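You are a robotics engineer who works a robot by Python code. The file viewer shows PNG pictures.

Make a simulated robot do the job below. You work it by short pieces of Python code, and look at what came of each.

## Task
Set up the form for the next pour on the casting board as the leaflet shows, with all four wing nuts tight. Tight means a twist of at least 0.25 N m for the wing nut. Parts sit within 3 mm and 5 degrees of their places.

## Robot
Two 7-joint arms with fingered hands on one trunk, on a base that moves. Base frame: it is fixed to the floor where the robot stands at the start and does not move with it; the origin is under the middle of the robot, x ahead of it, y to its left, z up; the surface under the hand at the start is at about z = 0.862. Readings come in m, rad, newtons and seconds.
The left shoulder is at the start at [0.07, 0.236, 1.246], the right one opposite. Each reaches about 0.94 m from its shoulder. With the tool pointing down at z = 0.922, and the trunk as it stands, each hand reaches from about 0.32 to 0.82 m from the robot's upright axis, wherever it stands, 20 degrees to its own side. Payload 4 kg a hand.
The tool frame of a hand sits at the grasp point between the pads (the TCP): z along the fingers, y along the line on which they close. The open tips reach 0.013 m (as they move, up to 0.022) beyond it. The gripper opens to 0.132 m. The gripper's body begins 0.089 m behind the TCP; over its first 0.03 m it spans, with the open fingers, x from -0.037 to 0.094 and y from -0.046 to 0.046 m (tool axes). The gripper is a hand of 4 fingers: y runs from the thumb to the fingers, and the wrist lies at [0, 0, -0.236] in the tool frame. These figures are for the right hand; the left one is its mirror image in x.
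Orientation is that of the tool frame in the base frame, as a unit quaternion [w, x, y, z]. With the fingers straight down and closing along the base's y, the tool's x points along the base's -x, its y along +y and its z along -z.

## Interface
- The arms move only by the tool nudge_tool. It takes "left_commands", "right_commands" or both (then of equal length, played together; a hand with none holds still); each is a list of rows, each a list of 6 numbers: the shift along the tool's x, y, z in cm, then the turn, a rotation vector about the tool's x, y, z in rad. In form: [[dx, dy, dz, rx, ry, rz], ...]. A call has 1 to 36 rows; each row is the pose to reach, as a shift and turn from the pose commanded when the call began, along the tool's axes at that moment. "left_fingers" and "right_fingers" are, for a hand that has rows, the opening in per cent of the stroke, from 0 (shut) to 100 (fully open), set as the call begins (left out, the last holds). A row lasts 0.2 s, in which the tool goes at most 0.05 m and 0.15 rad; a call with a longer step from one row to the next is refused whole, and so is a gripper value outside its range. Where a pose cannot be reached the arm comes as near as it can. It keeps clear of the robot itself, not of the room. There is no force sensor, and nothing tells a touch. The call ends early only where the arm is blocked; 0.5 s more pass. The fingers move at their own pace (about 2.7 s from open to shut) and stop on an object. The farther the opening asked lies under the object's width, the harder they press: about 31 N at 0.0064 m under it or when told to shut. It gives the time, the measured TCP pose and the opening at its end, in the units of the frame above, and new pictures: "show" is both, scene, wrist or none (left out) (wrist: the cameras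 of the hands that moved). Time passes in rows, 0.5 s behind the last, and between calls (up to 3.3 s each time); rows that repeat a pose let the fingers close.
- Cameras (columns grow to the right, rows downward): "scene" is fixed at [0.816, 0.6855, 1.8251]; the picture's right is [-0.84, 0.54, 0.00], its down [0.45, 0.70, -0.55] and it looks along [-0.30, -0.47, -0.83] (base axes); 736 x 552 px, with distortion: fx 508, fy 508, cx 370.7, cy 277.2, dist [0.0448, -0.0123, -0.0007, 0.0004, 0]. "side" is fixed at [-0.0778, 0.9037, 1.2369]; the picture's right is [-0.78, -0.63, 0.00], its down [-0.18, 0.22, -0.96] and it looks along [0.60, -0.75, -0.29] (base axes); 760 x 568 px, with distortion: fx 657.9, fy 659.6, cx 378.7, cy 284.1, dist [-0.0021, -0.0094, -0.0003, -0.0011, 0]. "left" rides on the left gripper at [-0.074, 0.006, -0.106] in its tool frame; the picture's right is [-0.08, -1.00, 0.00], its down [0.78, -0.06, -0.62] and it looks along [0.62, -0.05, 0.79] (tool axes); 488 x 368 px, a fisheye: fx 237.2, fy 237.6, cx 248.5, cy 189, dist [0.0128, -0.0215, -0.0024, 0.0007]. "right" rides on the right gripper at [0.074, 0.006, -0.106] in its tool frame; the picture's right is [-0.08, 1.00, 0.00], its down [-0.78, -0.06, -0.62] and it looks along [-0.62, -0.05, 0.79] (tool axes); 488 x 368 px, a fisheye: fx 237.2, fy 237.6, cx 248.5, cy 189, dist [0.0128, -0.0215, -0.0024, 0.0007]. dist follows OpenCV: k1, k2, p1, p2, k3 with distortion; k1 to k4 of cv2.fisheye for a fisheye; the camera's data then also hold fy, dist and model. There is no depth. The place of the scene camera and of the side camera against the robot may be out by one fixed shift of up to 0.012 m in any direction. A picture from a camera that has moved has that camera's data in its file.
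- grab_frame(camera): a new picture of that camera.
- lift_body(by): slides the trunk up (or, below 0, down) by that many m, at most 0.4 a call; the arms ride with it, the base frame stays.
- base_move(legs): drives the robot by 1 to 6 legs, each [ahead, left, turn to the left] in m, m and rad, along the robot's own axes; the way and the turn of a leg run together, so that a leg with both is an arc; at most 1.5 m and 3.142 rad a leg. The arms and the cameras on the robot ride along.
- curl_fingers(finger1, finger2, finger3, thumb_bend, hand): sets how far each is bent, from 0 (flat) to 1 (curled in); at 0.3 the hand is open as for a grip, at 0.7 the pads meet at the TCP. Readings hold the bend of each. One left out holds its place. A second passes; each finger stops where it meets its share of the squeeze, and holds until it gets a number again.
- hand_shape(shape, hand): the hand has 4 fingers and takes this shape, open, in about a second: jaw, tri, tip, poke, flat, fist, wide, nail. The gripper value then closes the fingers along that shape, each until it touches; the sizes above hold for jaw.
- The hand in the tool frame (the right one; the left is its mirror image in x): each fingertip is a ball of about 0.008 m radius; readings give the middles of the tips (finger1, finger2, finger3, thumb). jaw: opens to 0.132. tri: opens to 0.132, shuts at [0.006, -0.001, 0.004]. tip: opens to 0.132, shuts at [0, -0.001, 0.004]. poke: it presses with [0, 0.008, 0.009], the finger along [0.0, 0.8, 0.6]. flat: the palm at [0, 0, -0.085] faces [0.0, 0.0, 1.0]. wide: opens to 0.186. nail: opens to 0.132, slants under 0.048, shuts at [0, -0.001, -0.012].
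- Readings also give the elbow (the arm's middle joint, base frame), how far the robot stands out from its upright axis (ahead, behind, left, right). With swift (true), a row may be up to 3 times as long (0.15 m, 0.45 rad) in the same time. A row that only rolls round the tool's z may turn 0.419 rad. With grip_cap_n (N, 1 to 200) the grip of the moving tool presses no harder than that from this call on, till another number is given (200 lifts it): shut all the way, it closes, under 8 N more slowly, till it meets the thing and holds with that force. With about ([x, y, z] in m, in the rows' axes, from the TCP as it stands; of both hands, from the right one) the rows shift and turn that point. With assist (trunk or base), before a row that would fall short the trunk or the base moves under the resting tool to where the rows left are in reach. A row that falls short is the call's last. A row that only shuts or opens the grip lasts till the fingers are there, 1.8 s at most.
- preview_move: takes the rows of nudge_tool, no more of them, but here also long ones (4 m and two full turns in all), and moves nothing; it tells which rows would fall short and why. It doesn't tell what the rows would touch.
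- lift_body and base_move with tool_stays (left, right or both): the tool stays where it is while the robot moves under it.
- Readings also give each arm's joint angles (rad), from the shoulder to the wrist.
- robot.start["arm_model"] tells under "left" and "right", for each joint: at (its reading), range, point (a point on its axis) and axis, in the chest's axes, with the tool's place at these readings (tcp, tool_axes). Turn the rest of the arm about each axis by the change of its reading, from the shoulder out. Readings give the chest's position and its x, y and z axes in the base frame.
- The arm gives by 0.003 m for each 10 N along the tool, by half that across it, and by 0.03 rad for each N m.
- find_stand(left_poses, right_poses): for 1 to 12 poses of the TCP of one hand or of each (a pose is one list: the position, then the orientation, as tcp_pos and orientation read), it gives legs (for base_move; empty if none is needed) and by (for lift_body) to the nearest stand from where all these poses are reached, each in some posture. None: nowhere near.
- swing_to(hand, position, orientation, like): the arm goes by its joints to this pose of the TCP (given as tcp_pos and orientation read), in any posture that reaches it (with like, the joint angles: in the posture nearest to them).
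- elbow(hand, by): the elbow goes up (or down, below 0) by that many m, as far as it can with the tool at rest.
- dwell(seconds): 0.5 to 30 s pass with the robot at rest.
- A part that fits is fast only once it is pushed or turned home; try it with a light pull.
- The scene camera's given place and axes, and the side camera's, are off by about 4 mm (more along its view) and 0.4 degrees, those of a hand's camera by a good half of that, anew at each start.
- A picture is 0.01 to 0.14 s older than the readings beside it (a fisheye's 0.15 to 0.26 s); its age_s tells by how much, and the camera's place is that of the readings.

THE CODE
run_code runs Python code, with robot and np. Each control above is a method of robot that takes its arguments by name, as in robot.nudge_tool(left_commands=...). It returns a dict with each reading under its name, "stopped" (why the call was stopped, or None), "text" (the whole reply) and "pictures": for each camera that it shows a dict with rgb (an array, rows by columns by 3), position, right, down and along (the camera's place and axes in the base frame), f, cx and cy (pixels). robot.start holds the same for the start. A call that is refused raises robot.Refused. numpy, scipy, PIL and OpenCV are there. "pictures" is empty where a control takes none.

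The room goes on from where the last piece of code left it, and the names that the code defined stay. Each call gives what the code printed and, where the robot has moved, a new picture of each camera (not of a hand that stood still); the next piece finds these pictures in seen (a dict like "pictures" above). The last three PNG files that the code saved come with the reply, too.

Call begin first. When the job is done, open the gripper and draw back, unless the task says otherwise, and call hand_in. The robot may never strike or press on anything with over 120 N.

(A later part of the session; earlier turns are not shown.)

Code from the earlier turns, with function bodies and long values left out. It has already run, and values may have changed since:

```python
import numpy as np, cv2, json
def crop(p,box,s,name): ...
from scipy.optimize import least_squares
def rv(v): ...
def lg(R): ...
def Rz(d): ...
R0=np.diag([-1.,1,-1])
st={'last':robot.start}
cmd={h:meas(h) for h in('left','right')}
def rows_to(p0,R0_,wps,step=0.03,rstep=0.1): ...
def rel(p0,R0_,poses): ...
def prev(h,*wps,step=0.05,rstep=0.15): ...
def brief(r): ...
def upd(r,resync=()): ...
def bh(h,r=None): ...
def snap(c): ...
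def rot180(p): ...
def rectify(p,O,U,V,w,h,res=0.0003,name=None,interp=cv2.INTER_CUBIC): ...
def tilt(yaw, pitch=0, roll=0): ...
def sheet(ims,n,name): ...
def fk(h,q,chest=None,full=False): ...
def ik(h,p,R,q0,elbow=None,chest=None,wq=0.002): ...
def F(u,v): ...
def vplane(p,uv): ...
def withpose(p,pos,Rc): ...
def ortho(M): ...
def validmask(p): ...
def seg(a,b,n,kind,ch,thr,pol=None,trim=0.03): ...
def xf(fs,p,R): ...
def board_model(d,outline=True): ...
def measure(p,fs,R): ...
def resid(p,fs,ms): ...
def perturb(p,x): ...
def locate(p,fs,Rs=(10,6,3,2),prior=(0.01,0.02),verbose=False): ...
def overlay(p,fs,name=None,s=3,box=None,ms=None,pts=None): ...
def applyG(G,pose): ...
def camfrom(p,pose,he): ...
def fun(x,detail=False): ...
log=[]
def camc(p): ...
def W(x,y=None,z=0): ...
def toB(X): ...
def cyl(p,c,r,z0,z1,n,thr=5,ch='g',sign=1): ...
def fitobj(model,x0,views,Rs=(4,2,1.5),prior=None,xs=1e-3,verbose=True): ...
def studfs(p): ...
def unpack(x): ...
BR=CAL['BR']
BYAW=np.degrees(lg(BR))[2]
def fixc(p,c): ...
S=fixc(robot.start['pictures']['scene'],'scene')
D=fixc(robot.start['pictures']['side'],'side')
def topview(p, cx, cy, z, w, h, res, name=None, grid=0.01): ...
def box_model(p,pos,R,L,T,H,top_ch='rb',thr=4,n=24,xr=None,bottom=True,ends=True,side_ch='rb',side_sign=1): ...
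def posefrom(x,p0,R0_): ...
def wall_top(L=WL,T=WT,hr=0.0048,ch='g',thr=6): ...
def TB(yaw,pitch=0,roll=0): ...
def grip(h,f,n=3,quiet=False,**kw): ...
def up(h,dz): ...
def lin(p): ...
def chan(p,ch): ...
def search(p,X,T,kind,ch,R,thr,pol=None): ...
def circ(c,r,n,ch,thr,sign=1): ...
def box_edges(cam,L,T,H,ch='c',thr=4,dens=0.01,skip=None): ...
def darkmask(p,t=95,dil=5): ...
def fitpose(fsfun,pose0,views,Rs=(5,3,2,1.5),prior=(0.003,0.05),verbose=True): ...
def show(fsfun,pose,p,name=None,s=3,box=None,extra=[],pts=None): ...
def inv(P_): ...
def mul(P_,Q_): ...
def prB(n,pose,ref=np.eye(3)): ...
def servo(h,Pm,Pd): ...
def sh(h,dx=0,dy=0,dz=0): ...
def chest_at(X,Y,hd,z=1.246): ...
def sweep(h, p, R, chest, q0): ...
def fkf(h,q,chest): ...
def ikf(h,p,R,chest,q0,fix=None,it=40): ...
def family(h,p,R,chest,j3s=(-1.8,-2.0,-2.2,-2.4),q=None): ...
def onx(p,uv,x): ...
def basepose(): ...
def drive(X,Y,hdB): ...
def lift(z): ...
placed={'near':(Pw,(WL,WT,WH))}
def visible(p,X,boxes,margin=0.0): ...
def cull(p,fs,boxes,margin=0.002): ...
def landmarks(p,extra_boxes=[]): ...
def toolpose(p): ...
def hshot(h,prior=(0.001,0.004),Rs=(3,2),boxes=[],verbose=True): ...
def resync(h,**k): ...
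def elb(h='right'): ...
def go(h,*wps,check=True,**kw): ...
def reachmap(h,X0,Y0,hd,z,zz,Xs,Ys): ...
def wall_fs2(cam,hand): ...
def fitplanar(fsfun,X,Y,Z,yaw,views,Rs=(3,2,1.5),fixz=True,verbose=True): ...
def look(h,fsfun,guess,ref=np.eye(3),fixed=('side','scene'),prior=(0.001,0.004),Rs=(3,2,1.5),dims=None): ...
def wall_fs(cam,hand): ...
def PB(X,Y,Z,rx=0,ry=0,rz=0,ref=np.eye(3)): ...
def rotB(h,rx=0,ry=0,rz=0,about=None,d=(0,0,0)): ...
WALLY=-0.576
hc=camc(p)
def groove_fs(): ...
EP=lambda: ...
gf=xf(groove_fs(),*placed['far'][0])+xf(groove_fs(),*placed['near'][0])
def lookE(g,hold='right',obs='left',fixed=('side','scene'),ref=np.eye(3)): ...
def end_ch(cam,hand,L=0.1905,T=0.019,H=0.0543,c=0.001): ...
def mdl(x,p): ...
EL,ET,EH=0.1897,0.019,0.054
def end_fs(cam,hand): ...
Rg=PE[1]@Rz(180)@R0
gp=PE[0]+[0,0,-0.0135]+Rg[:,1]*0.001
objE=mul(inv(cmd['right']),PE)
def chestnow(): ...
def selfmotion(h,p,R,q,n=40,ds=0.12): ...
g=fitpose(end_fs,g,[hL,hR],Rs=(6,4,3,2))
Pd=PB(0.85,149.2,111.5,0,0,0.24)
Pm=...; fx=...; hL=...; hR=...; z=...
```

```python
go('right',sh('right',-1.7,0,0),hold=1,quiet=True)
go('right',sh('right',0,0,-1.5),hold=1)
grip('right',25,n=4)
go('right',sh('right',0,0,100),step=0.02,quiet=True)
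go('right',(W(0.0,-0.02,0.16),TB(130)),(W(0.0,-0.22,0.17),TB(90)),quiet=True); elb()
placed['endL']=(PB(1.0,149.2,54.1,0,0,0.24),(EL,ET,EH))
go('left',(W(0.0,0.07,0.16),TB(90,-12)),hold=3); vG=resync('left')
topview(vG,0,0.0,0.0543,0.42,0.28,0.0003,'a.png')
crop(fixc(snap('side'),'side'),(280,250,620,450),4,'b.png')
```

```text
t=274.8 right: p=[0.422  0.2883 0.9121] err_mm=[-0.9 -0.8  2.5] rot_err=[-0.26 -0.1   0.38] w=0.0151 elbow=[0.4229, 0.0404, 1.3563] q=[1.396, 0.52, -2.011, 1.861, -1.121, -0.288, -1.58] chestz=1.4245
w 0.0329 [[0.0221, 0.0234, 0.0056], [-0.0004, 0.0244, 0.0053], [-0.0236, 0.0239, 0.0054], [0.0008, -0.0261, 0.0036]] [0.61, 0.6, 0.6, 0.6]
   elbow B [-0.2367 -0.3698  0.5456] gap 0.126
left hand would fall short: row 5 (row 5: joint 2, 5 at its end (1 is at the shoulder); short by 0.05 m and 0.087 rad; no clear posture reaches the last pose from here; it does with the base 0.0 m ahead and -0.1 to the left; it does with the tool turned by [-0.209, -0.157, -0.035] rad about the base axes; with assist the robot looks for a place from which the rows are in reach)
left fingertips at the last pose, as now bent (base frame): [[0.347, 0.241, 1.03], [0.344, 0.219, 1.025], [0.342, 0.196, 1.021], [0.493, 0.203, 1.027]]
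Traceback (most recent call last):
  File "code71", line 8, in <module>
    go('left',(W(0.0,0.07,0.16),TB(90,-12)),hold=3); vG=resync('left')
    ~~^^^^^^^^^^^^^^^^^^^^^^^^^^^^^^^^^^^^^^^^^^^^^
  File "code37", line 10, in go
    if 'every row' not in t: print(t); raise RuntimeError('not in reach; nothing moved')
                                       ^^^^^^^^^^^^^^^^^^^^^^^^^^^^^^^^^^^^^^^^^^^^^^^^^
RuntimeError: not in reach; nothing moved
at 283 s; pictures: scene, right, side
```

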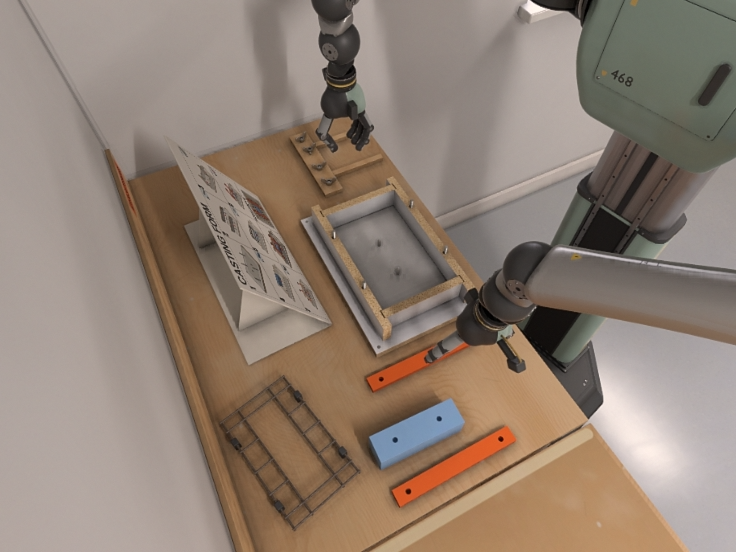

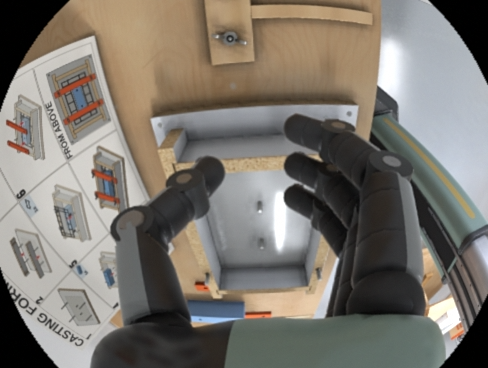

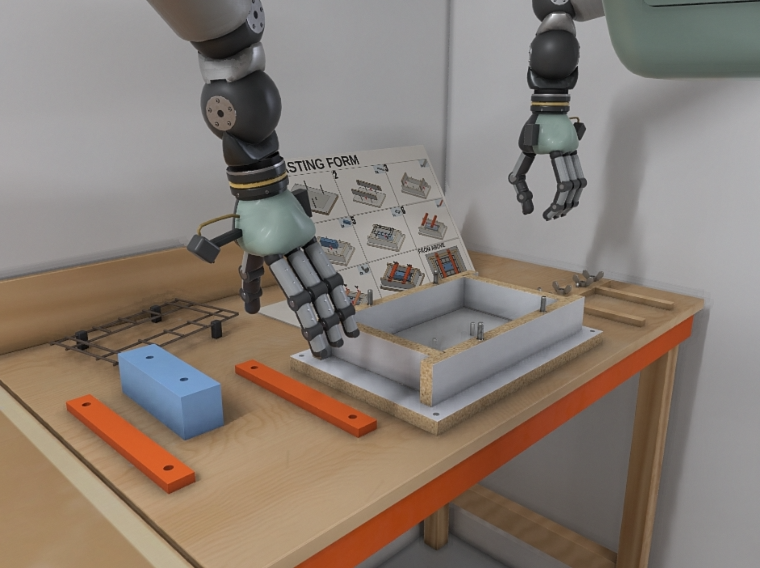

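```python
def margins(h,stand,pts,R=None):
    ch=chest_at(*stand); out=[]
    for t in pts:
        o=family(h,W(*t),TB(90) if R is None else R,ch,(-1.7,-1.9,-2.1,-2.3,-2.45))
        if not o: out.append('  --  '); continue
        b=max(o,key=lambda x:x[2]); out.append(f'{b[2]:4.2f}' + (f'/{b[1][3][1]-WALLY-0.08:4.2f}' if h=='right' else f'/{b[0][3]:3.1f}'))
    print(stand,' '.join(out))
ptsL=[(0.364,0.29,0.005),(0.364,0.29,0.12),(0.15,0.38,0.02),(0.1,0.455,-0.01),(0.07,0.25,-0.01),(0,0,0.025),(0,0,0.14),(0,-0.075,0.06),(0,-0.075,0.12),(0,0.075,0.12)]
for stand in [(-0.40,0.12,-12,1.27),(-0.40,0.12,-12,1.33),(-0.40,0.07,-12,1.33),(-0.40,0.07,-18,1.33),(-0.42,0.07,-20,1.36)]:
    margins('left',stand,ptsL); margins('right',stand,[(0,-0.2,0.2),(0,-0.15,0.13),(0.0,-0.3,0.2)])
```

```text
(-0.4, 0.12, -12, 1.27)   --     --   0.27/1.8 0.27/1.9 0.33/2.0 0.41/1.8 0.42/1.9 0.25/1.6 0.28/1.6 0.39/2.1
(-0.4, 0.12, -12, 1.27) 0.27/0.13 0.27/0.13 0.13/0.08
(-0.4, 0.12, -12, 1.33)   --     --   0.36/1.7 0.41/1.8 0.40/1.9 0.41/1.7 0.41/1.9 0.23/1.5 0.25/1.6 0.44/2.1
(-0.4, 0.12, -12, 1.33) 0.27/0.12 0.30/0.13 0.20/0.07
(-0.4, 0.07, -12, 1.33)   --   0.12/0.5 0.36/1.7 0.42/1.7 0.40/2.0 0.42/1.9 0.47/2.0 0.34/1.7 0.34/1.8 0.33/2.2
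(-0.4, 0.07, -12, 1.33) 0.27/0.08 0.35/0.12 0.27/0.04
(-0.4, 0.07, -18, 1.33) 0.27/0.5 0.26/0.8 0.34/1.8 0.42/1.8 0.40/2.0 0.40/2.0 0.40/2.1 0.44/1.8 0.47/1.9 0.25/2.3
(-0.4, 0.07, -18, 1.33) 0.33/0.10 0.39/0.13 0.27/0.06
(-0.42, 0.07, -20, 1.36)   --   0.25/0.5 0.42/1.7 0.49/1.7 0.47/1.9 0.40/1.9 0.40/2.1 0.42/1.7 0.44/1.8 0.31/2.2
(-0.42, 0.07, -20, 1.36) 0.35/0.11 0.40/0.14 0.27/0.08
at 283 s; pictures: none, as the robot has not moved
```

```python
stand=(-0.405,0.10,-22,1.32)
margins('left',stand,ptsL); margins('right',stand,[(0,-0.2,0.2),(0,-0.15,0.13),(0.0,-0.3,0.2)])
# where the hands will be after the turn
go('left',(W(-0.02,0.45,0.27),TB(110)),quiet=True)
go('right',(W(0.04,0.04,0.27),TB(120)),f=100); elb()
b,hd=basepose()
def after(X):
    l=Rz(-np.degrees(hd))@(np.asarray(X)-np.r_[b,0]); o=W(stand[0],stand[1],0); o[2]=0
    return toB(Rz(stand[2]+BYAW)@l+o)
for n in('left_tcp_pos','right_tcp_pos','right_elbow','left_elbow'): print(n,after(st['last'][n]))
```

```text
(-0.405, 0.1, -22, 1.32) 0.32/0.6 0.26/0.9 0.31/1.8 0.38/1.9 0.37/2.1 0.40/1.9 0.42/2.1 0.44/1.8 0.47/1.9 0.26/2.3
(-0.405, 0.1, -22, 1.32) 0.32/0.13 0.38/0.15 0.27/0.10
t=287.1 right: p=[0.4521 0.1769 1.1416] err_mm=[-2.5  1.   2.7] rot_err=[-0.03 -0.25 -0.15] w=0.1319 elbow=[0.3473, -0.0817, 1.5284] q=[2.098, 0.902, -2.119, 2.218, -1.283, 0.173, -0.586] chestz=1.4247
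   elbow B [-0.0416 -0.2268  0.6595] gap 0.269
left_tcp_pos [0.0979 0.0645 0.2695]
right_tcp_pos [-0.1058 -0.2987  0.2727]
right_elbow [-0.3299 -0.4648  0.6595]
left_elbow [0.0784 0.3426 0.664 ]
at 287 s; pictures: scene, right, left, side
```

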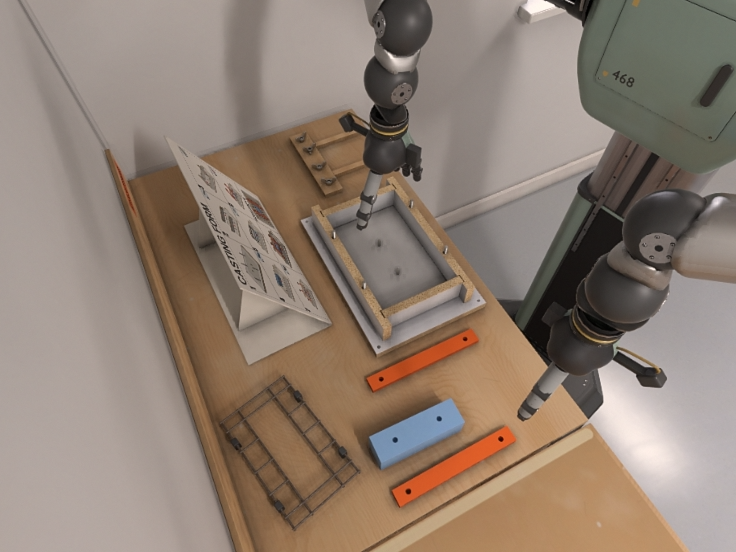

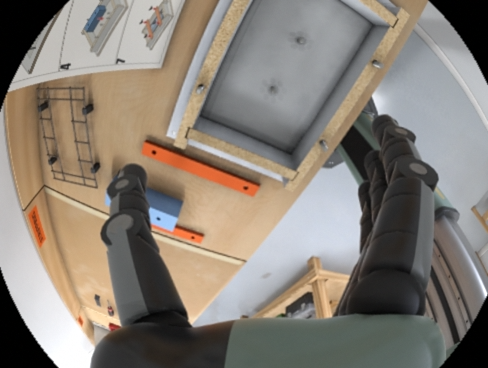

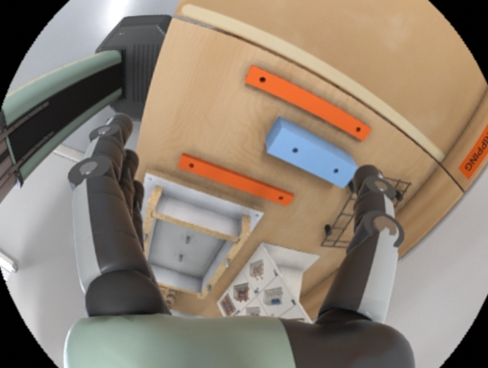

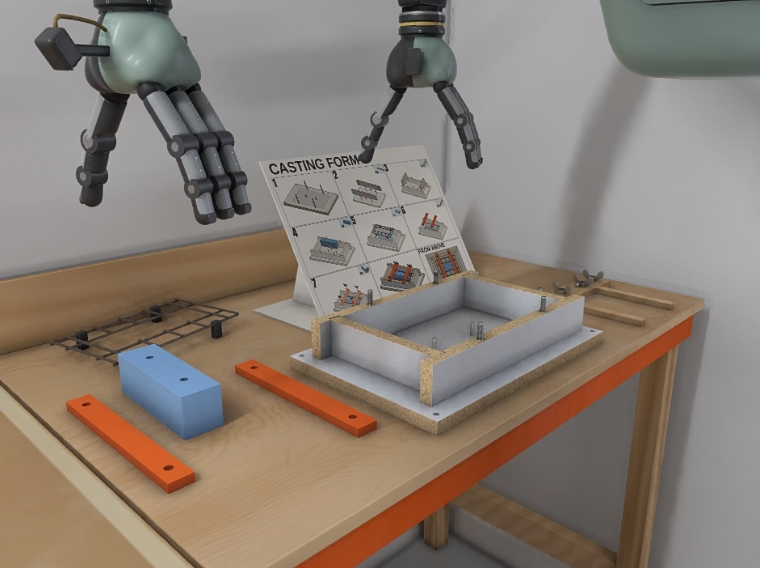

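```python
go('right',(W(0.05,0.17,0.27),TB(127))); elb()
for n in('left_tcp_pos','right_tcp_pos','right_elbow','left_elbow'): print(n,after(st['last'][n]))
assert after(st['last']['right_elbow'])[1]>-0.43
r=drive(*stand[:3]); elb()
lift(1.33); brief(st['last']); print(toB(cmd['left'][0]),toB(cmd['right'][0]))
go('left',(W(0.0,0.06,0.16),TB(90,-12)),hold=3); vG=resync('left'); bh('left')
topview(vG,0,0.0,0.0543,0.42,0.28,0.0003,'a.png')
```

```text
t=289.2 right: p=[0.4763 0.3044 1.1406] err_mm=[-1.   0.1  1.7] rot_err=[-0.1   0.06  0.2 ] w=0.1319 elbow=[0.4063, 0.0384, 1.5403] q=[1.998, 0.527, -2.014, 2.012, -1.218, 0.236, -0.518] chestz=1.4218
   elbow B [ 0.0053 -0.1016  0.6714] gap 0.394
left_tcp_pos [0.0982 0.0651 0.2688]
right_tcp_pos [-0.0187 -0.2024  0.2717]
right_elbow [-0.217  -0.393   0.6714]
left_elbow [0.0766 0.3428 0.6616]
base B [-0.4056  0.1006] -22.518958230860566 None
   elbow B [-0.2183 -0.3923  0.6735] gap 0.104
chest [0.0207, 0.2792, 1.3295] None
t=293.9 stopped=None
 left: p=[0.5129 0.197  1.0456] err_mm=[0. 0. 0.] rot_err=[0. 0. 0.] w=0.1312 elbow=[0.5234, 0.478, 1.439] q=[1.977, 0.597, -1.997, 1.997, -1.257, 0.229, -0.117]
 right: p=[ 0.3704 -0.057   1.048 ] err_mm=[0. 0. 0.] rot_err=[0. 0. 0.] w=0.1319 elbow=[0.1553, -0.2291, 1.4472] q=[2.002, 0.527, -2.012, 2.012, -1.22, 0.239, -0.518]
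 base=[0.0171, 0.2797, -0.491] out=[0.565, 0.288, 0.484, 0.461] chest=[0.0207, 0.2792, 1.3295]
[0.0959 0.0667 0.1767] [-0.0211 -0.2     0.1791]
t=296.0 left: p=[0.4176 0.1983 1.0283] err_mm=[ 0.8 -1.4 -0.6] rot_err=[0.28 0.15 0.17] w=0.1312 elbow=[0.5021, 0.3742, 1.4656] q=[2.019, 0.293, -2.053, 2.122, -1.246, 0.309, 0.55] chestz=1.329
158 (205, 0.23136765721006625) [ 0.9  0.7 -0.6] [ 0.17 -0.02  0.05]
t=296.0 left: p=[0.4176 0.1983 1.0283] err_mm=[-0.1 -2.5  0.2] rot_err=[0.11 0.17 0.13] w=0.1312 elbow=[0.5021, 0.3742, 1.4656] q=[2.019, 0.293, -2.053, 2.122, -1.246, 0.309, 0.55] chestz=1.329
at 296 s; pictures: scene, right, left, side, a.png
```

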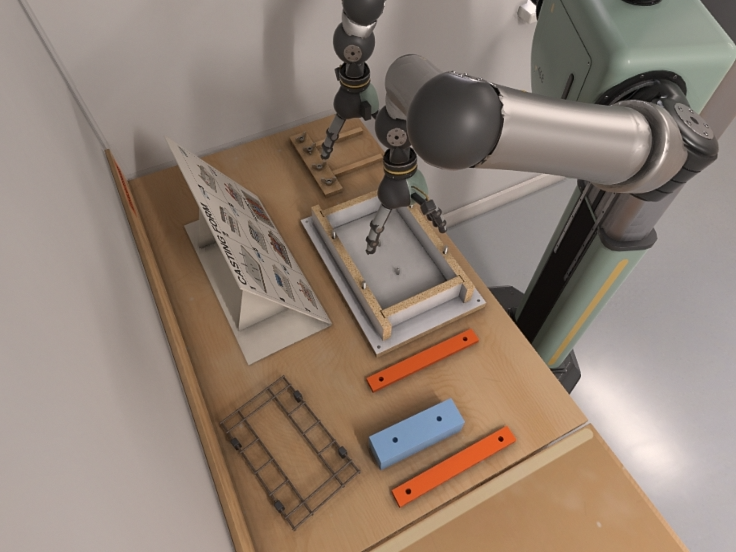

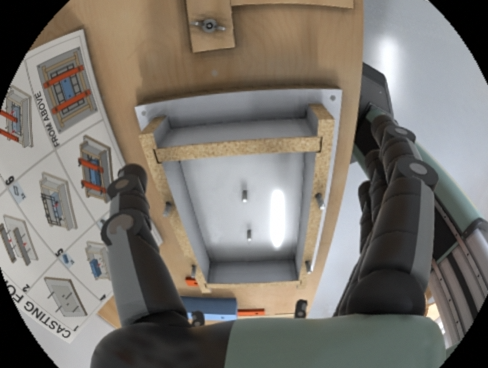

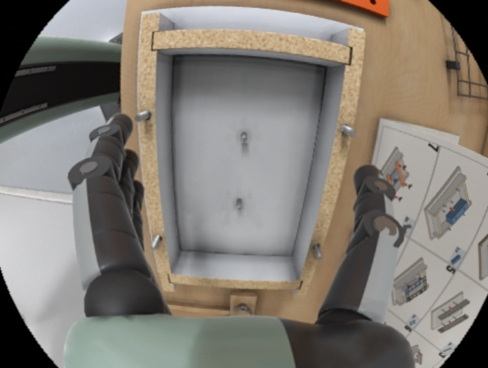

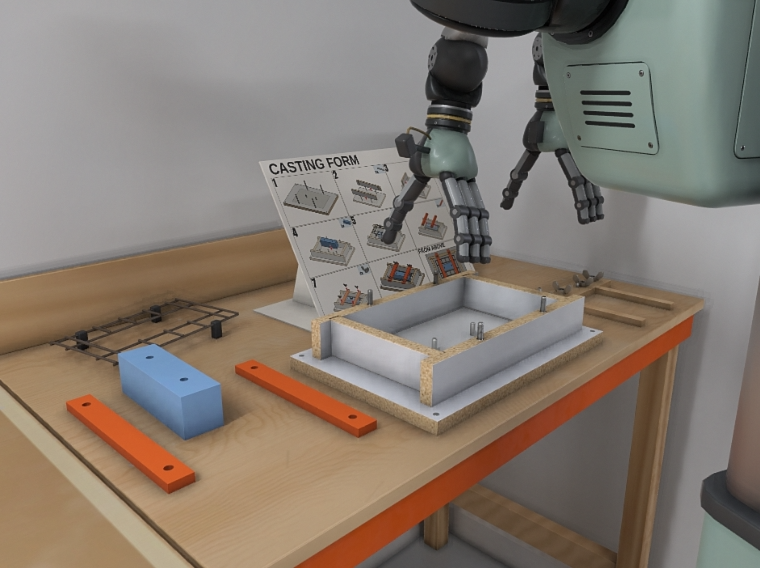

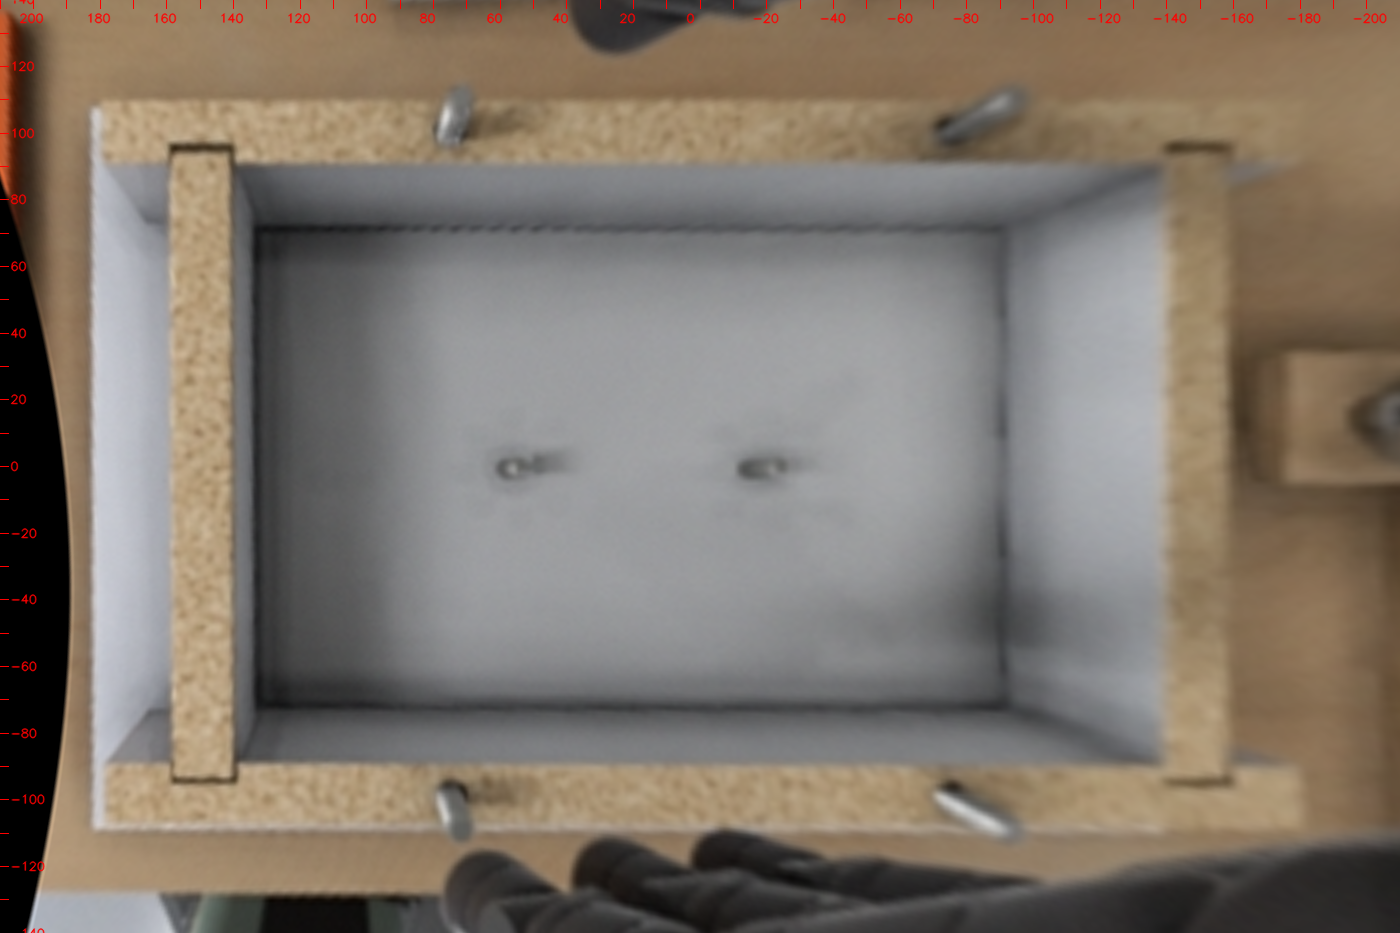

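```python
go('left',(W(0.10,0.30,0.16),TB(150)),(W(0.165,0.378,0.12),TB(178)),hold=3); vb1=hshot('left')
go('left',(W(0.30,0.30,0.12),TB(185,-15)),hold=3); p=snap('left'); p['mask']=darkmask(p); vm1=camc(p)
go('left',(W(0.35,0.27,0.11),TB(110,-18)),hold=3); p=snap('left'); p['mask']=darkmask(p); vm2=camc(p)
sheet([topview(p,0.364,0.29,0.0065,0.30,0.24,0.0004) for p in (vm1,vm2)],2,'a.png')
sheet([cv2.resize(p['rgb'],None,fx=2,fy=2,interpolation=cv2.INTER_CUBIC) for p in (vm1,vm2)],1,'b.png')
sheet([topview(p,0.1455,0.378,0.0353,0.09,0.20,0.0002) for p in (vb1,S,D)],3,'c.png')
```

```text
t=300.6 left: p=[0.6122 0.4955 0.9891] err_mm=[ 0.1 -4.5  0.2] rot_err=[ 0.01  0.11 -0.3 ] w=0.1312 elbow=[0.4272, 0.7076, 1.3652] q=[2.147, 1.347, -2.33, 1.909, -1.347, 0.047, 0.871] chestz=1.3305
159 (27, 0.12846204420692744) [ 0.1  0.  -0. ] [ 0.03 -0.   -0.06]
t=303.6 left: p=[0.7387 0.4055 0.9922] err_mm=[-0.1 -3.7  3.3] rot_err=[-0.1   0.17 -0.18] w=0.1312 elbow=[0.5377, 0.4766, 1.3688] q=[1.766, 0.606, -2.368, 0.824, -1.393, 0.737, 0.6] chestz=1.332
left hand would fall short: row 4, 5, 6, 7, 8 (row 4: joint 3, 5 at its end (1 is at the shoulder); short by 0.006 m and 0.087 rad; another posture of the arm reaches the last pose; with assist the robot looks for a place from which the rows are in reach)
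left fingertips at the last pose, as now bent (base frame): [[0.707, 0.376, 0.98], [0.712, 0.355, 0.973], [0.718, 0.334, 0.966], [0.857, 0.391, 0.975]]
Traceback (most recent call last):
  File "code75", line 4, in <module>
    go('left',(W(0.35,0.27,0.11),TB(110,-18)),hold=3); p=snap('left'); p['mask']=darkmask(p); vm2=camc(p)
    ~~^^^^^^^^^^^^^^^^^^^^^^^^^^^^^^^^^^^^^^^^^^^^^^^
  File "code37", line 10, in go
    if 'every row' not in t: print(t); raise RuntimeError('not in reach; nothing moved')
                                       ^^^^^^^^^^^^^^^^^^^^^^^^^^^^^^^^^^^^^^^^^^^^^^^^^
RuntimeError: not in reach; nothing moved
at 304 s; pictures: scene, left, side
```

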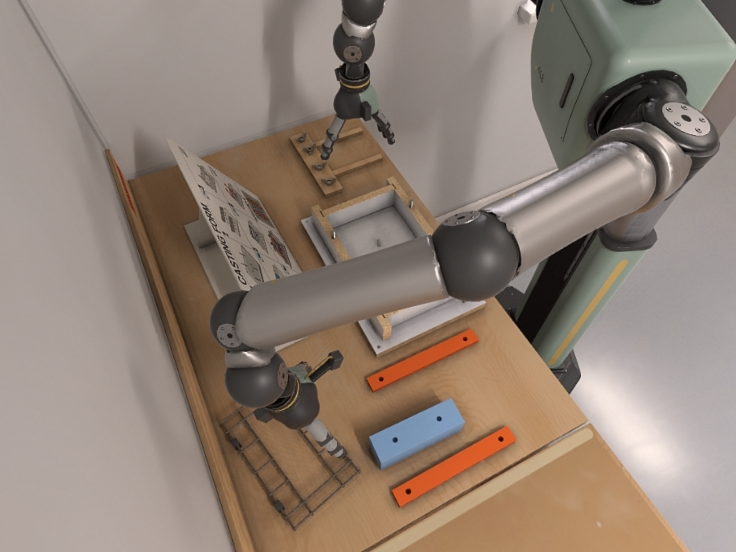

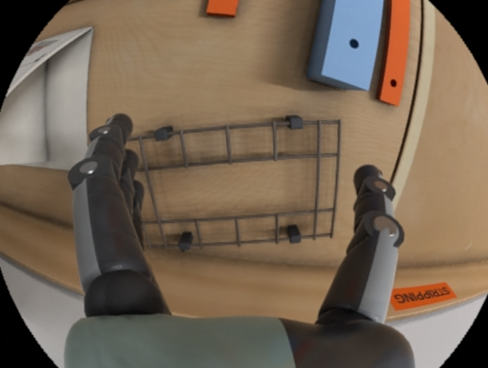

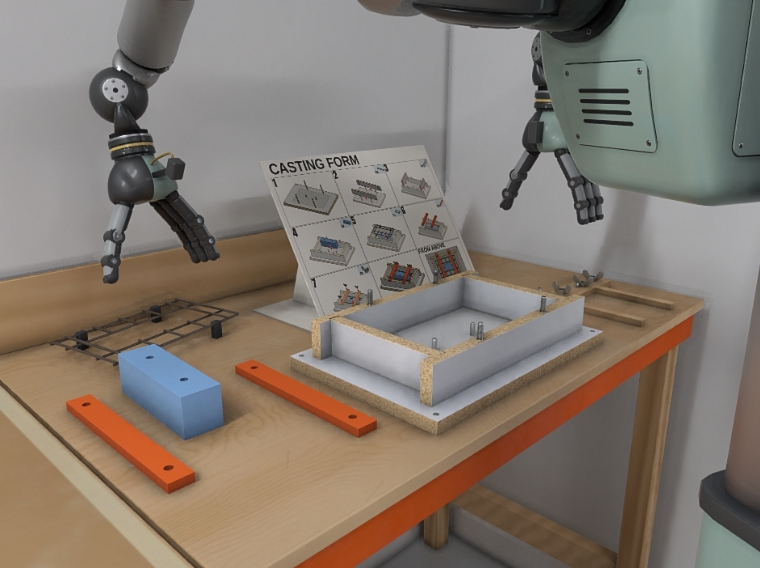

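```python
sync_t={'left':296.0,'right':293.9}
def refold(h,verbose=True):
    idx=[i for i,l in enumerate(log) if l[0]==h and l[1]>sync_t[h]]
    # drop repeats at rest
    use=[]; 
    for i in idx:
        if not use or np.linalg.norm(log[i][3][0]-log[use[-1]][3][0])>1e-6: use.append(i)
    use=use[-25:]
    def f(x):
        G=(x[:3],rv(x[3:])); r=[]
        for i in use:
            pp,RR=applyG(G,log[i][2]); r+=[(log[i][3][0]-pp)/0.0012,lg(log[i][3][1]@RR.T)/0.003]
        return np.concatenate(r)
    x=least_squares(f,np.zeros(6),x_scale=1e-3,loss='soft_l1').x; G=(x[:3],rv(x[3:]))
    for i in idx: log[i]=(h,log[i][1],applyG(G,log[i][2]),log[i][3])
    cmd[h]=applyG(G,cmd[h])
    if verbose: print('refold',h,len(use),np.round(x[:3]*1000,1),np.round(np.degrees(x[3:]),2))
    return G
G=refold('left')
for p in (vb1,vm1): p['cmd']=applyG(G,p['cmd'])
vb1=camc(vb1); vm1=camc(vm1)
sheet([topview(p,0.364,0.29,0.0065,0.30,0.24,0.0004) for p in (vm1,S)],2,'a.png')
sheet([topview(p,0.1455,0.378,0.0353,0.09,0.20,0.0002) for p in (vb1,S,D)],3,'c.png')
crop(vm1,(120,100,360,270),6,'b.png')
```

```text
refold left 2 [-1.5 -3.2  2.7] [-0.07  0.12 -0.22]
at 304 s; pictures: a.png, c.png, b.png
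```

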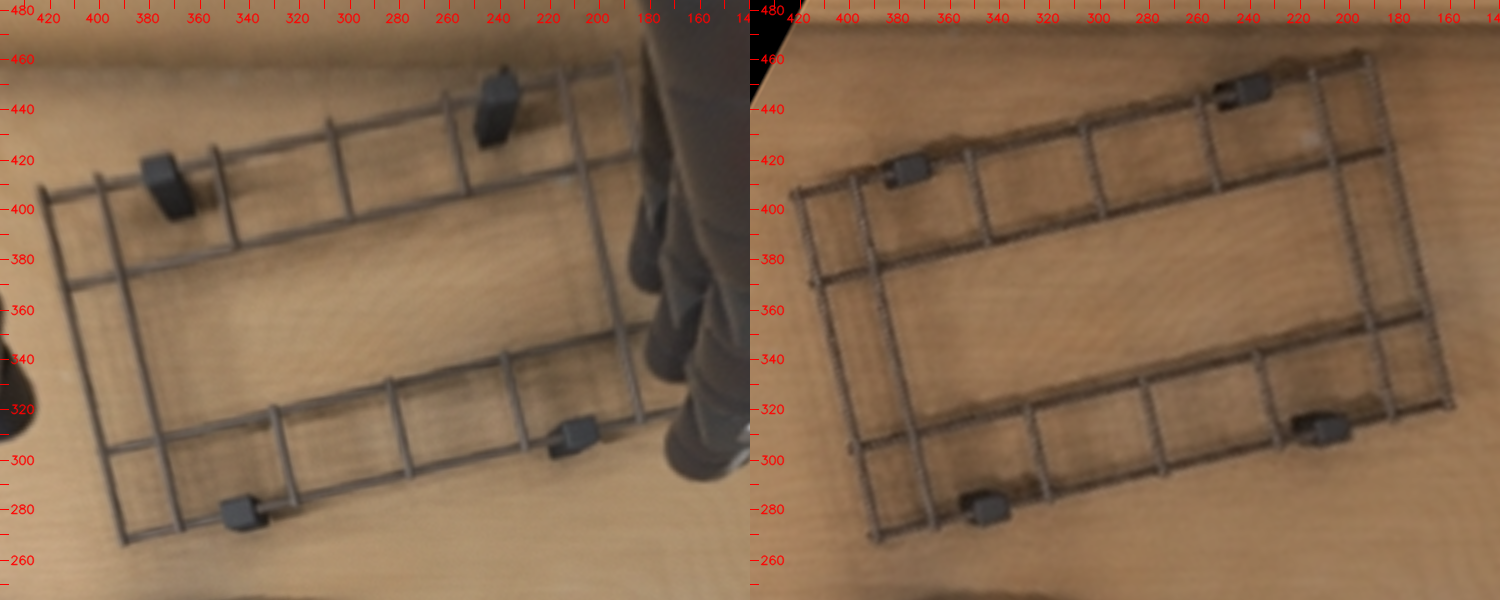

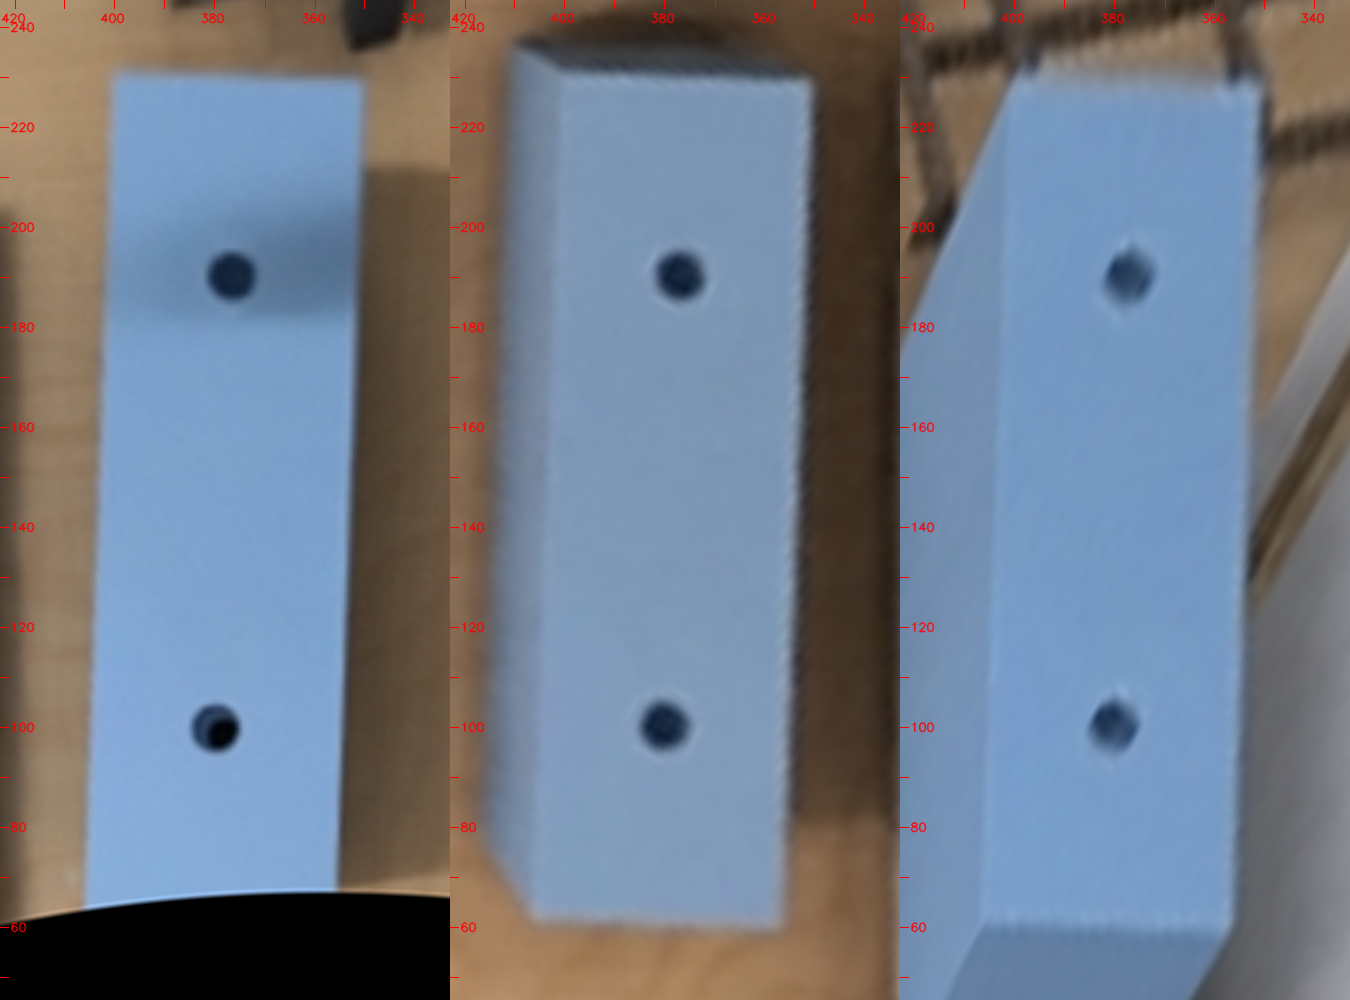

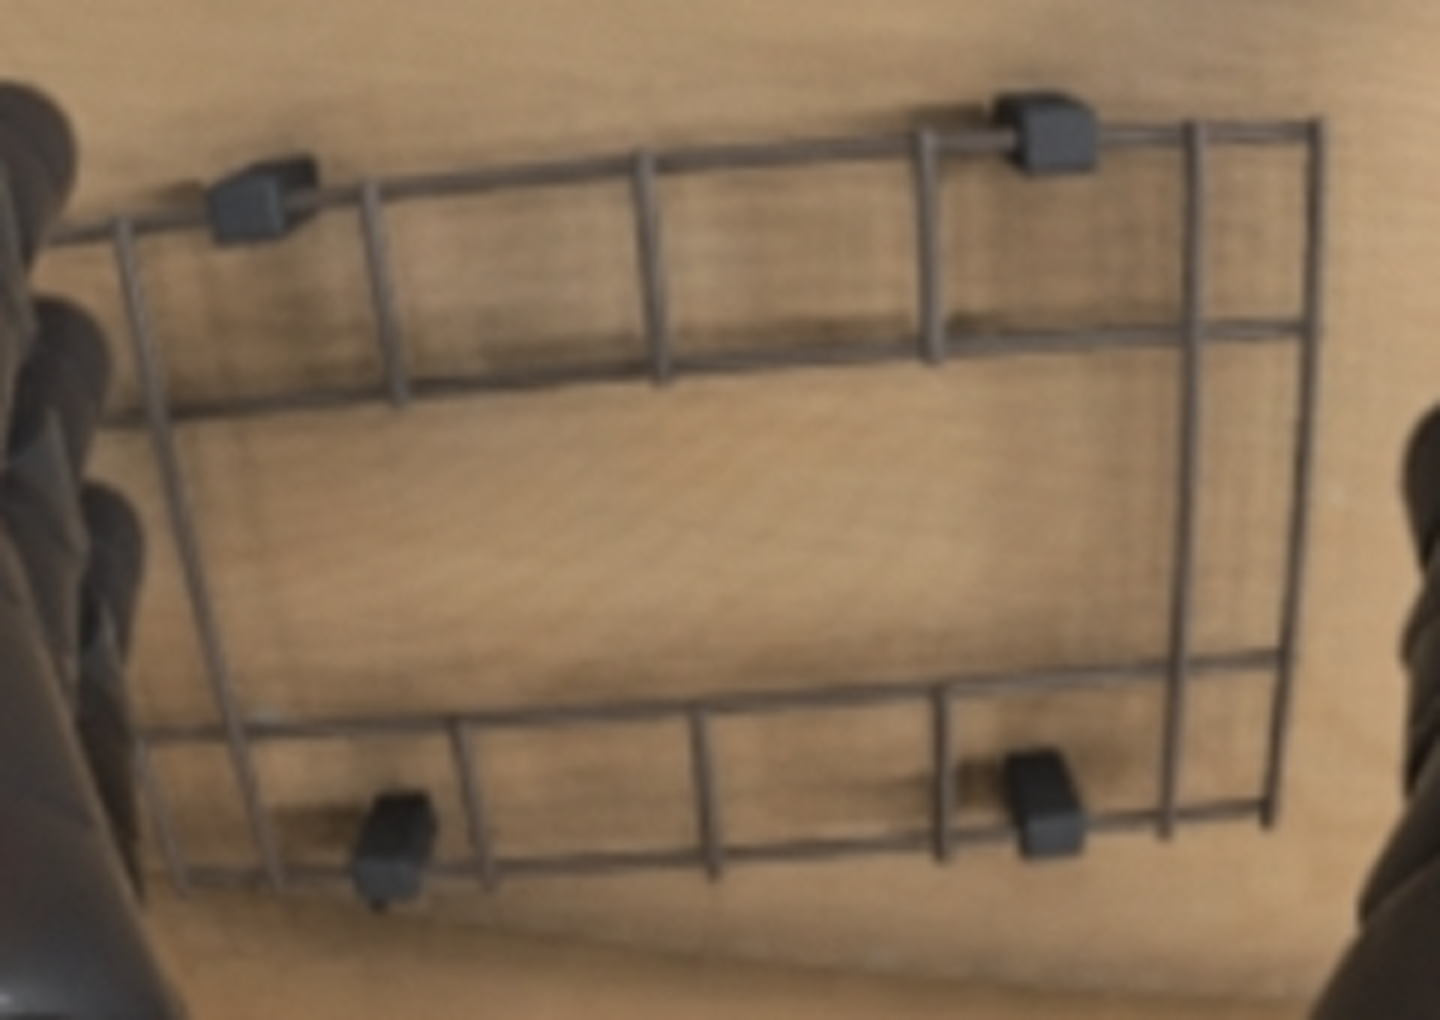

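```python
KL,KT,KH=0.170,0.050,0.054
def blk_fs(cam,hand):
    fs=box_edges(cam,KL,KT,KH,thr=3,dens=0.007)
    for s in(-1,1):
        fs.append(circ([s*0.045,0,0],0.005,20 if hand else 10,'l',3))
        if hand and abs(cam[0]-s*0.045)<0.012: fs.append(circ([s*0.045,0,-KH],0.005,20,'l',2,-1))
    return fs
def mdl(x,p):
    g=PB(145.3,378.2,35.3,0,0,-2); return xf(box_edges(g[1].T@(p['position']-g[0]),x[4],x[5],x[6],thr=3)+[circ([s*0.045,0,0],0.005,12,'l',3) for s in(-1,1)],W(*x[:3]),BR@rv([0,0,x[3]]))
xk=fitobj(mdl,[0.1453,0.3782,0.0353,np.radians(-2),0.17,0.05,0.054],[S,D],Rs=(2,1.5)); print(xk*1000)
PK=(W(*xk[:3]),BR@rv([0,0,xk[3]]))
Rg=PK[1]@Rz(180)@R0
gp=PK[0]+PK[1][:,0]*0.024
go('left',(W(0.22,0.36,0.12),TB(180)),f=56,quiet=True)
go('left',(gp+[0,0,0.035],Rg),hold=3); refold('left')
p=snap('left'); p['mask']=darkmask(p); hc=camc(p)
def blk_top(cam,hand): return blk_fs(cam,False)
PK=fitplanar(blk_top,*xk[:3],np.degrees(xk[3]),[hc],fixz=False,Rs=(4,3,2)); prB('block',PK); show(blk_top,PK,hc,'a.png',s=3,box=(60,0,440,368))
```

```text
Traceback (most recent call last):
  File "code77", line 11, in <module>
    xk=fitobj(mdl,[0.1453,0.3782,0.0353,np.radians(-2),0.17,0.05,0.054],[S,D],Rs=(2,1.5)); print(xk*1000)
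  File "code21", line 28, in fitobj
    s=least_squares(f,x,loss='cauchy',f_scale=max(0.3,R/6),x_scale=xs); x=s.x
  File "code21", line 25, in f
    r=[resid(p,model(x,p),ms) for p,ms in zip(views,mss)]
       ~~~~~^^^^^^^^^^^^^^^^^
  File "code19", line 58, in resid
    return ((proj(p,X[ok])-m[ok])*n[ok]).sum(1)
                    ~^^^^
IndexError: boolean index did not match indexed array along axis 0; size of axis is 99 but size of corresponding boolean axis is 105
at 304 s; pictures: none, as the robot has not moved
```

```python
def mdl(x,p):
    g=PB(145.3,378.2,35.3,0,0,-2); fs=[dict(f,X=f['X']*[x[4]/KL,x[5]/KT,x[6]/KH]) for f in box_edges(g[1].T@(p['position']-g[0]),KL,KT,KH,thr=3)]
    return xf(fs+[circ([s*0.045,0,0],0.005,12,'l',3) for s in(-1,1)],W(*x[:3]),BR@rv([0,0,x[3]]))
xk=fitobj(mdl,[0.1453,0.3782,0.0353,np.radians(-2),0.17,0.05,0.054],[S,D],Rs=(2,1.5)); print(xk*1000)
PK=(W(*xk[:3]),BR@rv([0,0,xk[3]]))
Rg=PK[1]@Rz(180)@R0
gp=PK[0]+PK[1][:,0]*0.024
go('left',(W(0.22,0.36,0.12),TB(180)),f=56,quiet=True)
go('left',(gp+[0,0,0.035],Rg),hold=3); refold('left')
p=snap('left'); p['mask']=darkmask(p); hc=camc(p)
def blk_top(cam,hand): return blk_fs(cam,False)
PK=fitplanar(blk_top,*xk[:3],np.degrees(xk[3]),[hc],fixz=False,Rs=(4,3,2)); prB('block',PK); show(blk_top,PK,hc,'a.png',s=3,box=(60,0,440,368))
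```

```text
fit [(96, 0.15), (104, 0.14)]
[145.3033 378.5361  35.0099 -36.133  169.554   49.8514  53.3178]
t=307.6 left: p=[0.615  0.5013 0.9357] err_mm=[-1.3  2.  -3.2] rot_err=[-0.24 -0.21  0.23] w=0.0738 elbow=[0.4334, 0.7028, 1.3471] q=[1.892, 1.349, -2.213, 1.845, -1.229, -0.023, 0.829] chestz=1.3305
refold left 4 [-0.3  0.3 -1. ] [-0.04  0.    0.08]
fit [(69, 0.09)]
block [145.68 378.67  35.91] rot(B) [ 0.    0.   -2.17]
at 308 s; pictures: scene, left, side, a.png
```

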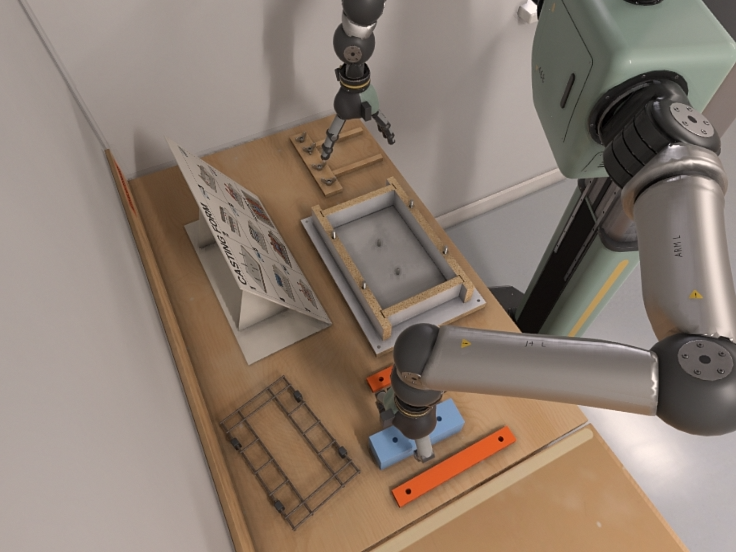

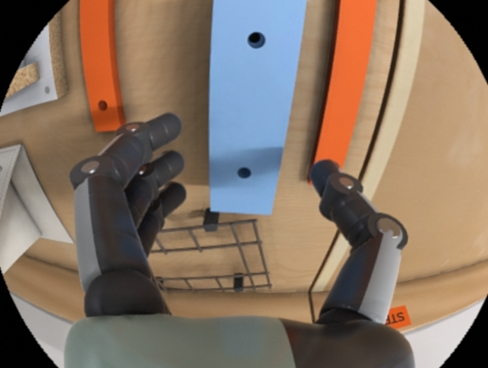

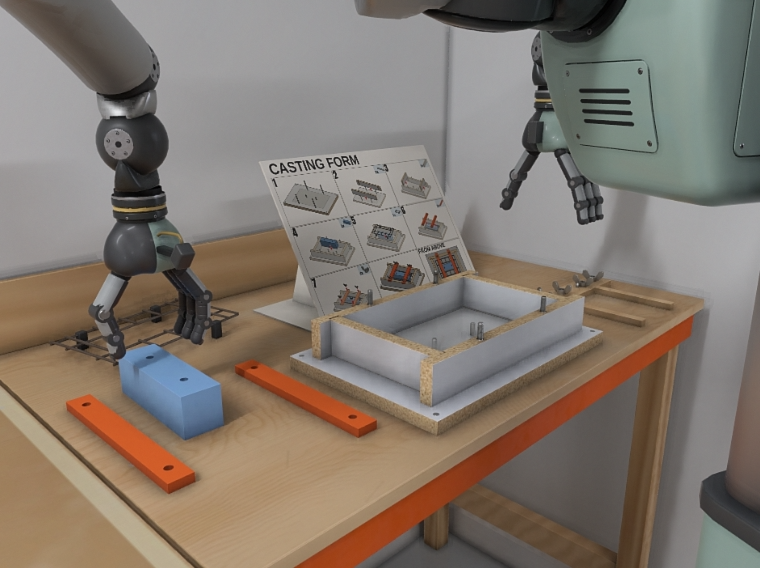

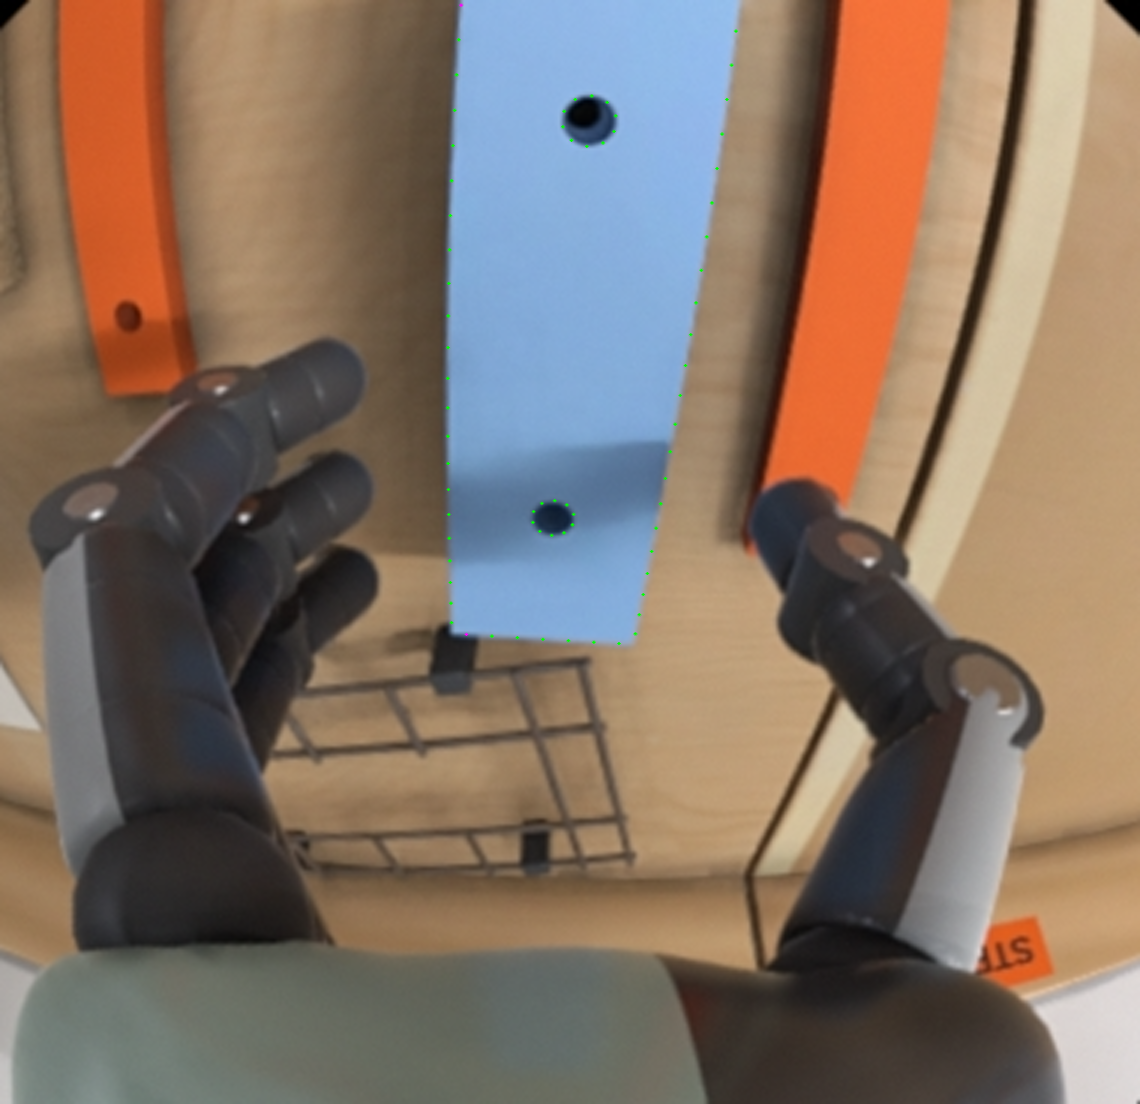

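```python
KH=0.0537
Rg=PK[1]@Rz(180)@R0; gp=PK[0]+PK[1][:,0]*0.025+[0,0,-0.012]+Rg[:,1]*0.001
go('left',(gp+[0,0,0.03],Rg),(gp,Rg),step=0.012,hold=1)
grip('left',42); grip('left',0,n=5,grip_cap_n=8); grip('left',0,n=4,grip_cap_n=200)
objK=mul(inv(cmd['left']),PK)
go('left',up('left',0.02),step=0.006,quiet=True); pa=snap('left')
go('left',up('left',0.105),step=0.02,quiet=True)
tK=lambda z:mul(PB(0,0,z,ref=Rz(-90)),inv(objK))
go('left',(W(0.08,0.22,0.148),TB(130)),tK(158),step=0.025,quiet=True)
go('left',tK(118),step=0.015,hold=3); refold('left')
Pm,hl,fx=look('left',blk_fs,mul(cmd['left'],objK),Rz(-90),Rs=(5,3,2,1.5),dims=(KL,KT,KH))
show(blk_fs,Pm,hl,'a.png',s=3,box=(40,0,460,368),extra=landmarks(hl,[(Pm,(KL,KT,KH))])); show(blk_fs,Pm,fx[0],'b.png',s=6); show(blk_fs,Pm,fx[1],'c.png',s=6)
```

```text
t=309.1 left: p=[0.6178 0.4994 0.8907] err_mm=[ 0.2  1.2 -2.1] rot_err=[-0.24 -0.21  0.33] w=0.0738 elbow=[0.448, 0.6931, 1.3338] q=[1.719, 1.307, -2.168, 1.78, -1.112, -0.056, 0.806] chestz=1.331
w 0.0546 [[-0.0229, 0.0354, 0.005], [-0.0005, 0.0355, 0.0051], [0.0229, 0.0349, 0.0051], [0.0001, -0.0374, 0.0038]] [0.53, 0.54, 0.53, 0.53]
w 0.0461 [[-0.0233, 0.0311, 0.0055], [-0.0002, 0.0314, 0.0046], [0.0233, 0.0306, 0.0048], [0.0001, -0.0335, 0.0032]] [0.56, 0.56, 0.56, 0.56]
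w 0.0449 [[-0.0228, 0.03, 0.0054], [0.0002, 0.0301, 0.0041], [0.0236, 0.0296, 0.0052], [0.0003, -0.0308, 0.0025]] [0.57, 0.57, 0.57, 0.56]
t=322.4 left: p=[0.4086 0.1163 0.9728] err_mm=[ 1.1  1.1 -2.1] rot_err=[0.   0.   0.35] w=0.0449 elbow=[0.5172, 0.3538, 1.4042] q=[1.806, 0.262, -1.995, 1.993, -1.148, 0.061, 0.522] chestz=1.3353
refold left 12 [ 1.4  0.2 -1. ] [-0.07 -0.07  0.17]
163 (66, 0.17487711591182237) [-1.7  0.1 -0.9] [0.09 0.19 0.17]
fit [(89, 0.16)]
hand  [ -0.95   1.93 116.17] rot(B) [-1.39 -0.19  0.04]
fit [(122, 0.12), (114, 0.11)]
fixed [ -1.44   2.58 116.99] rot(B) [-1.18 -0.64  0.13]
fit [(91, 0.18), (121, 0.14), (113, 0.21)]
all   [ -1.09   2.08 116.73] rot(B) [-1.06 -0.49  0.14]
at 322 s; pictures: scene, left, side, a.png, b.png, c.png
```

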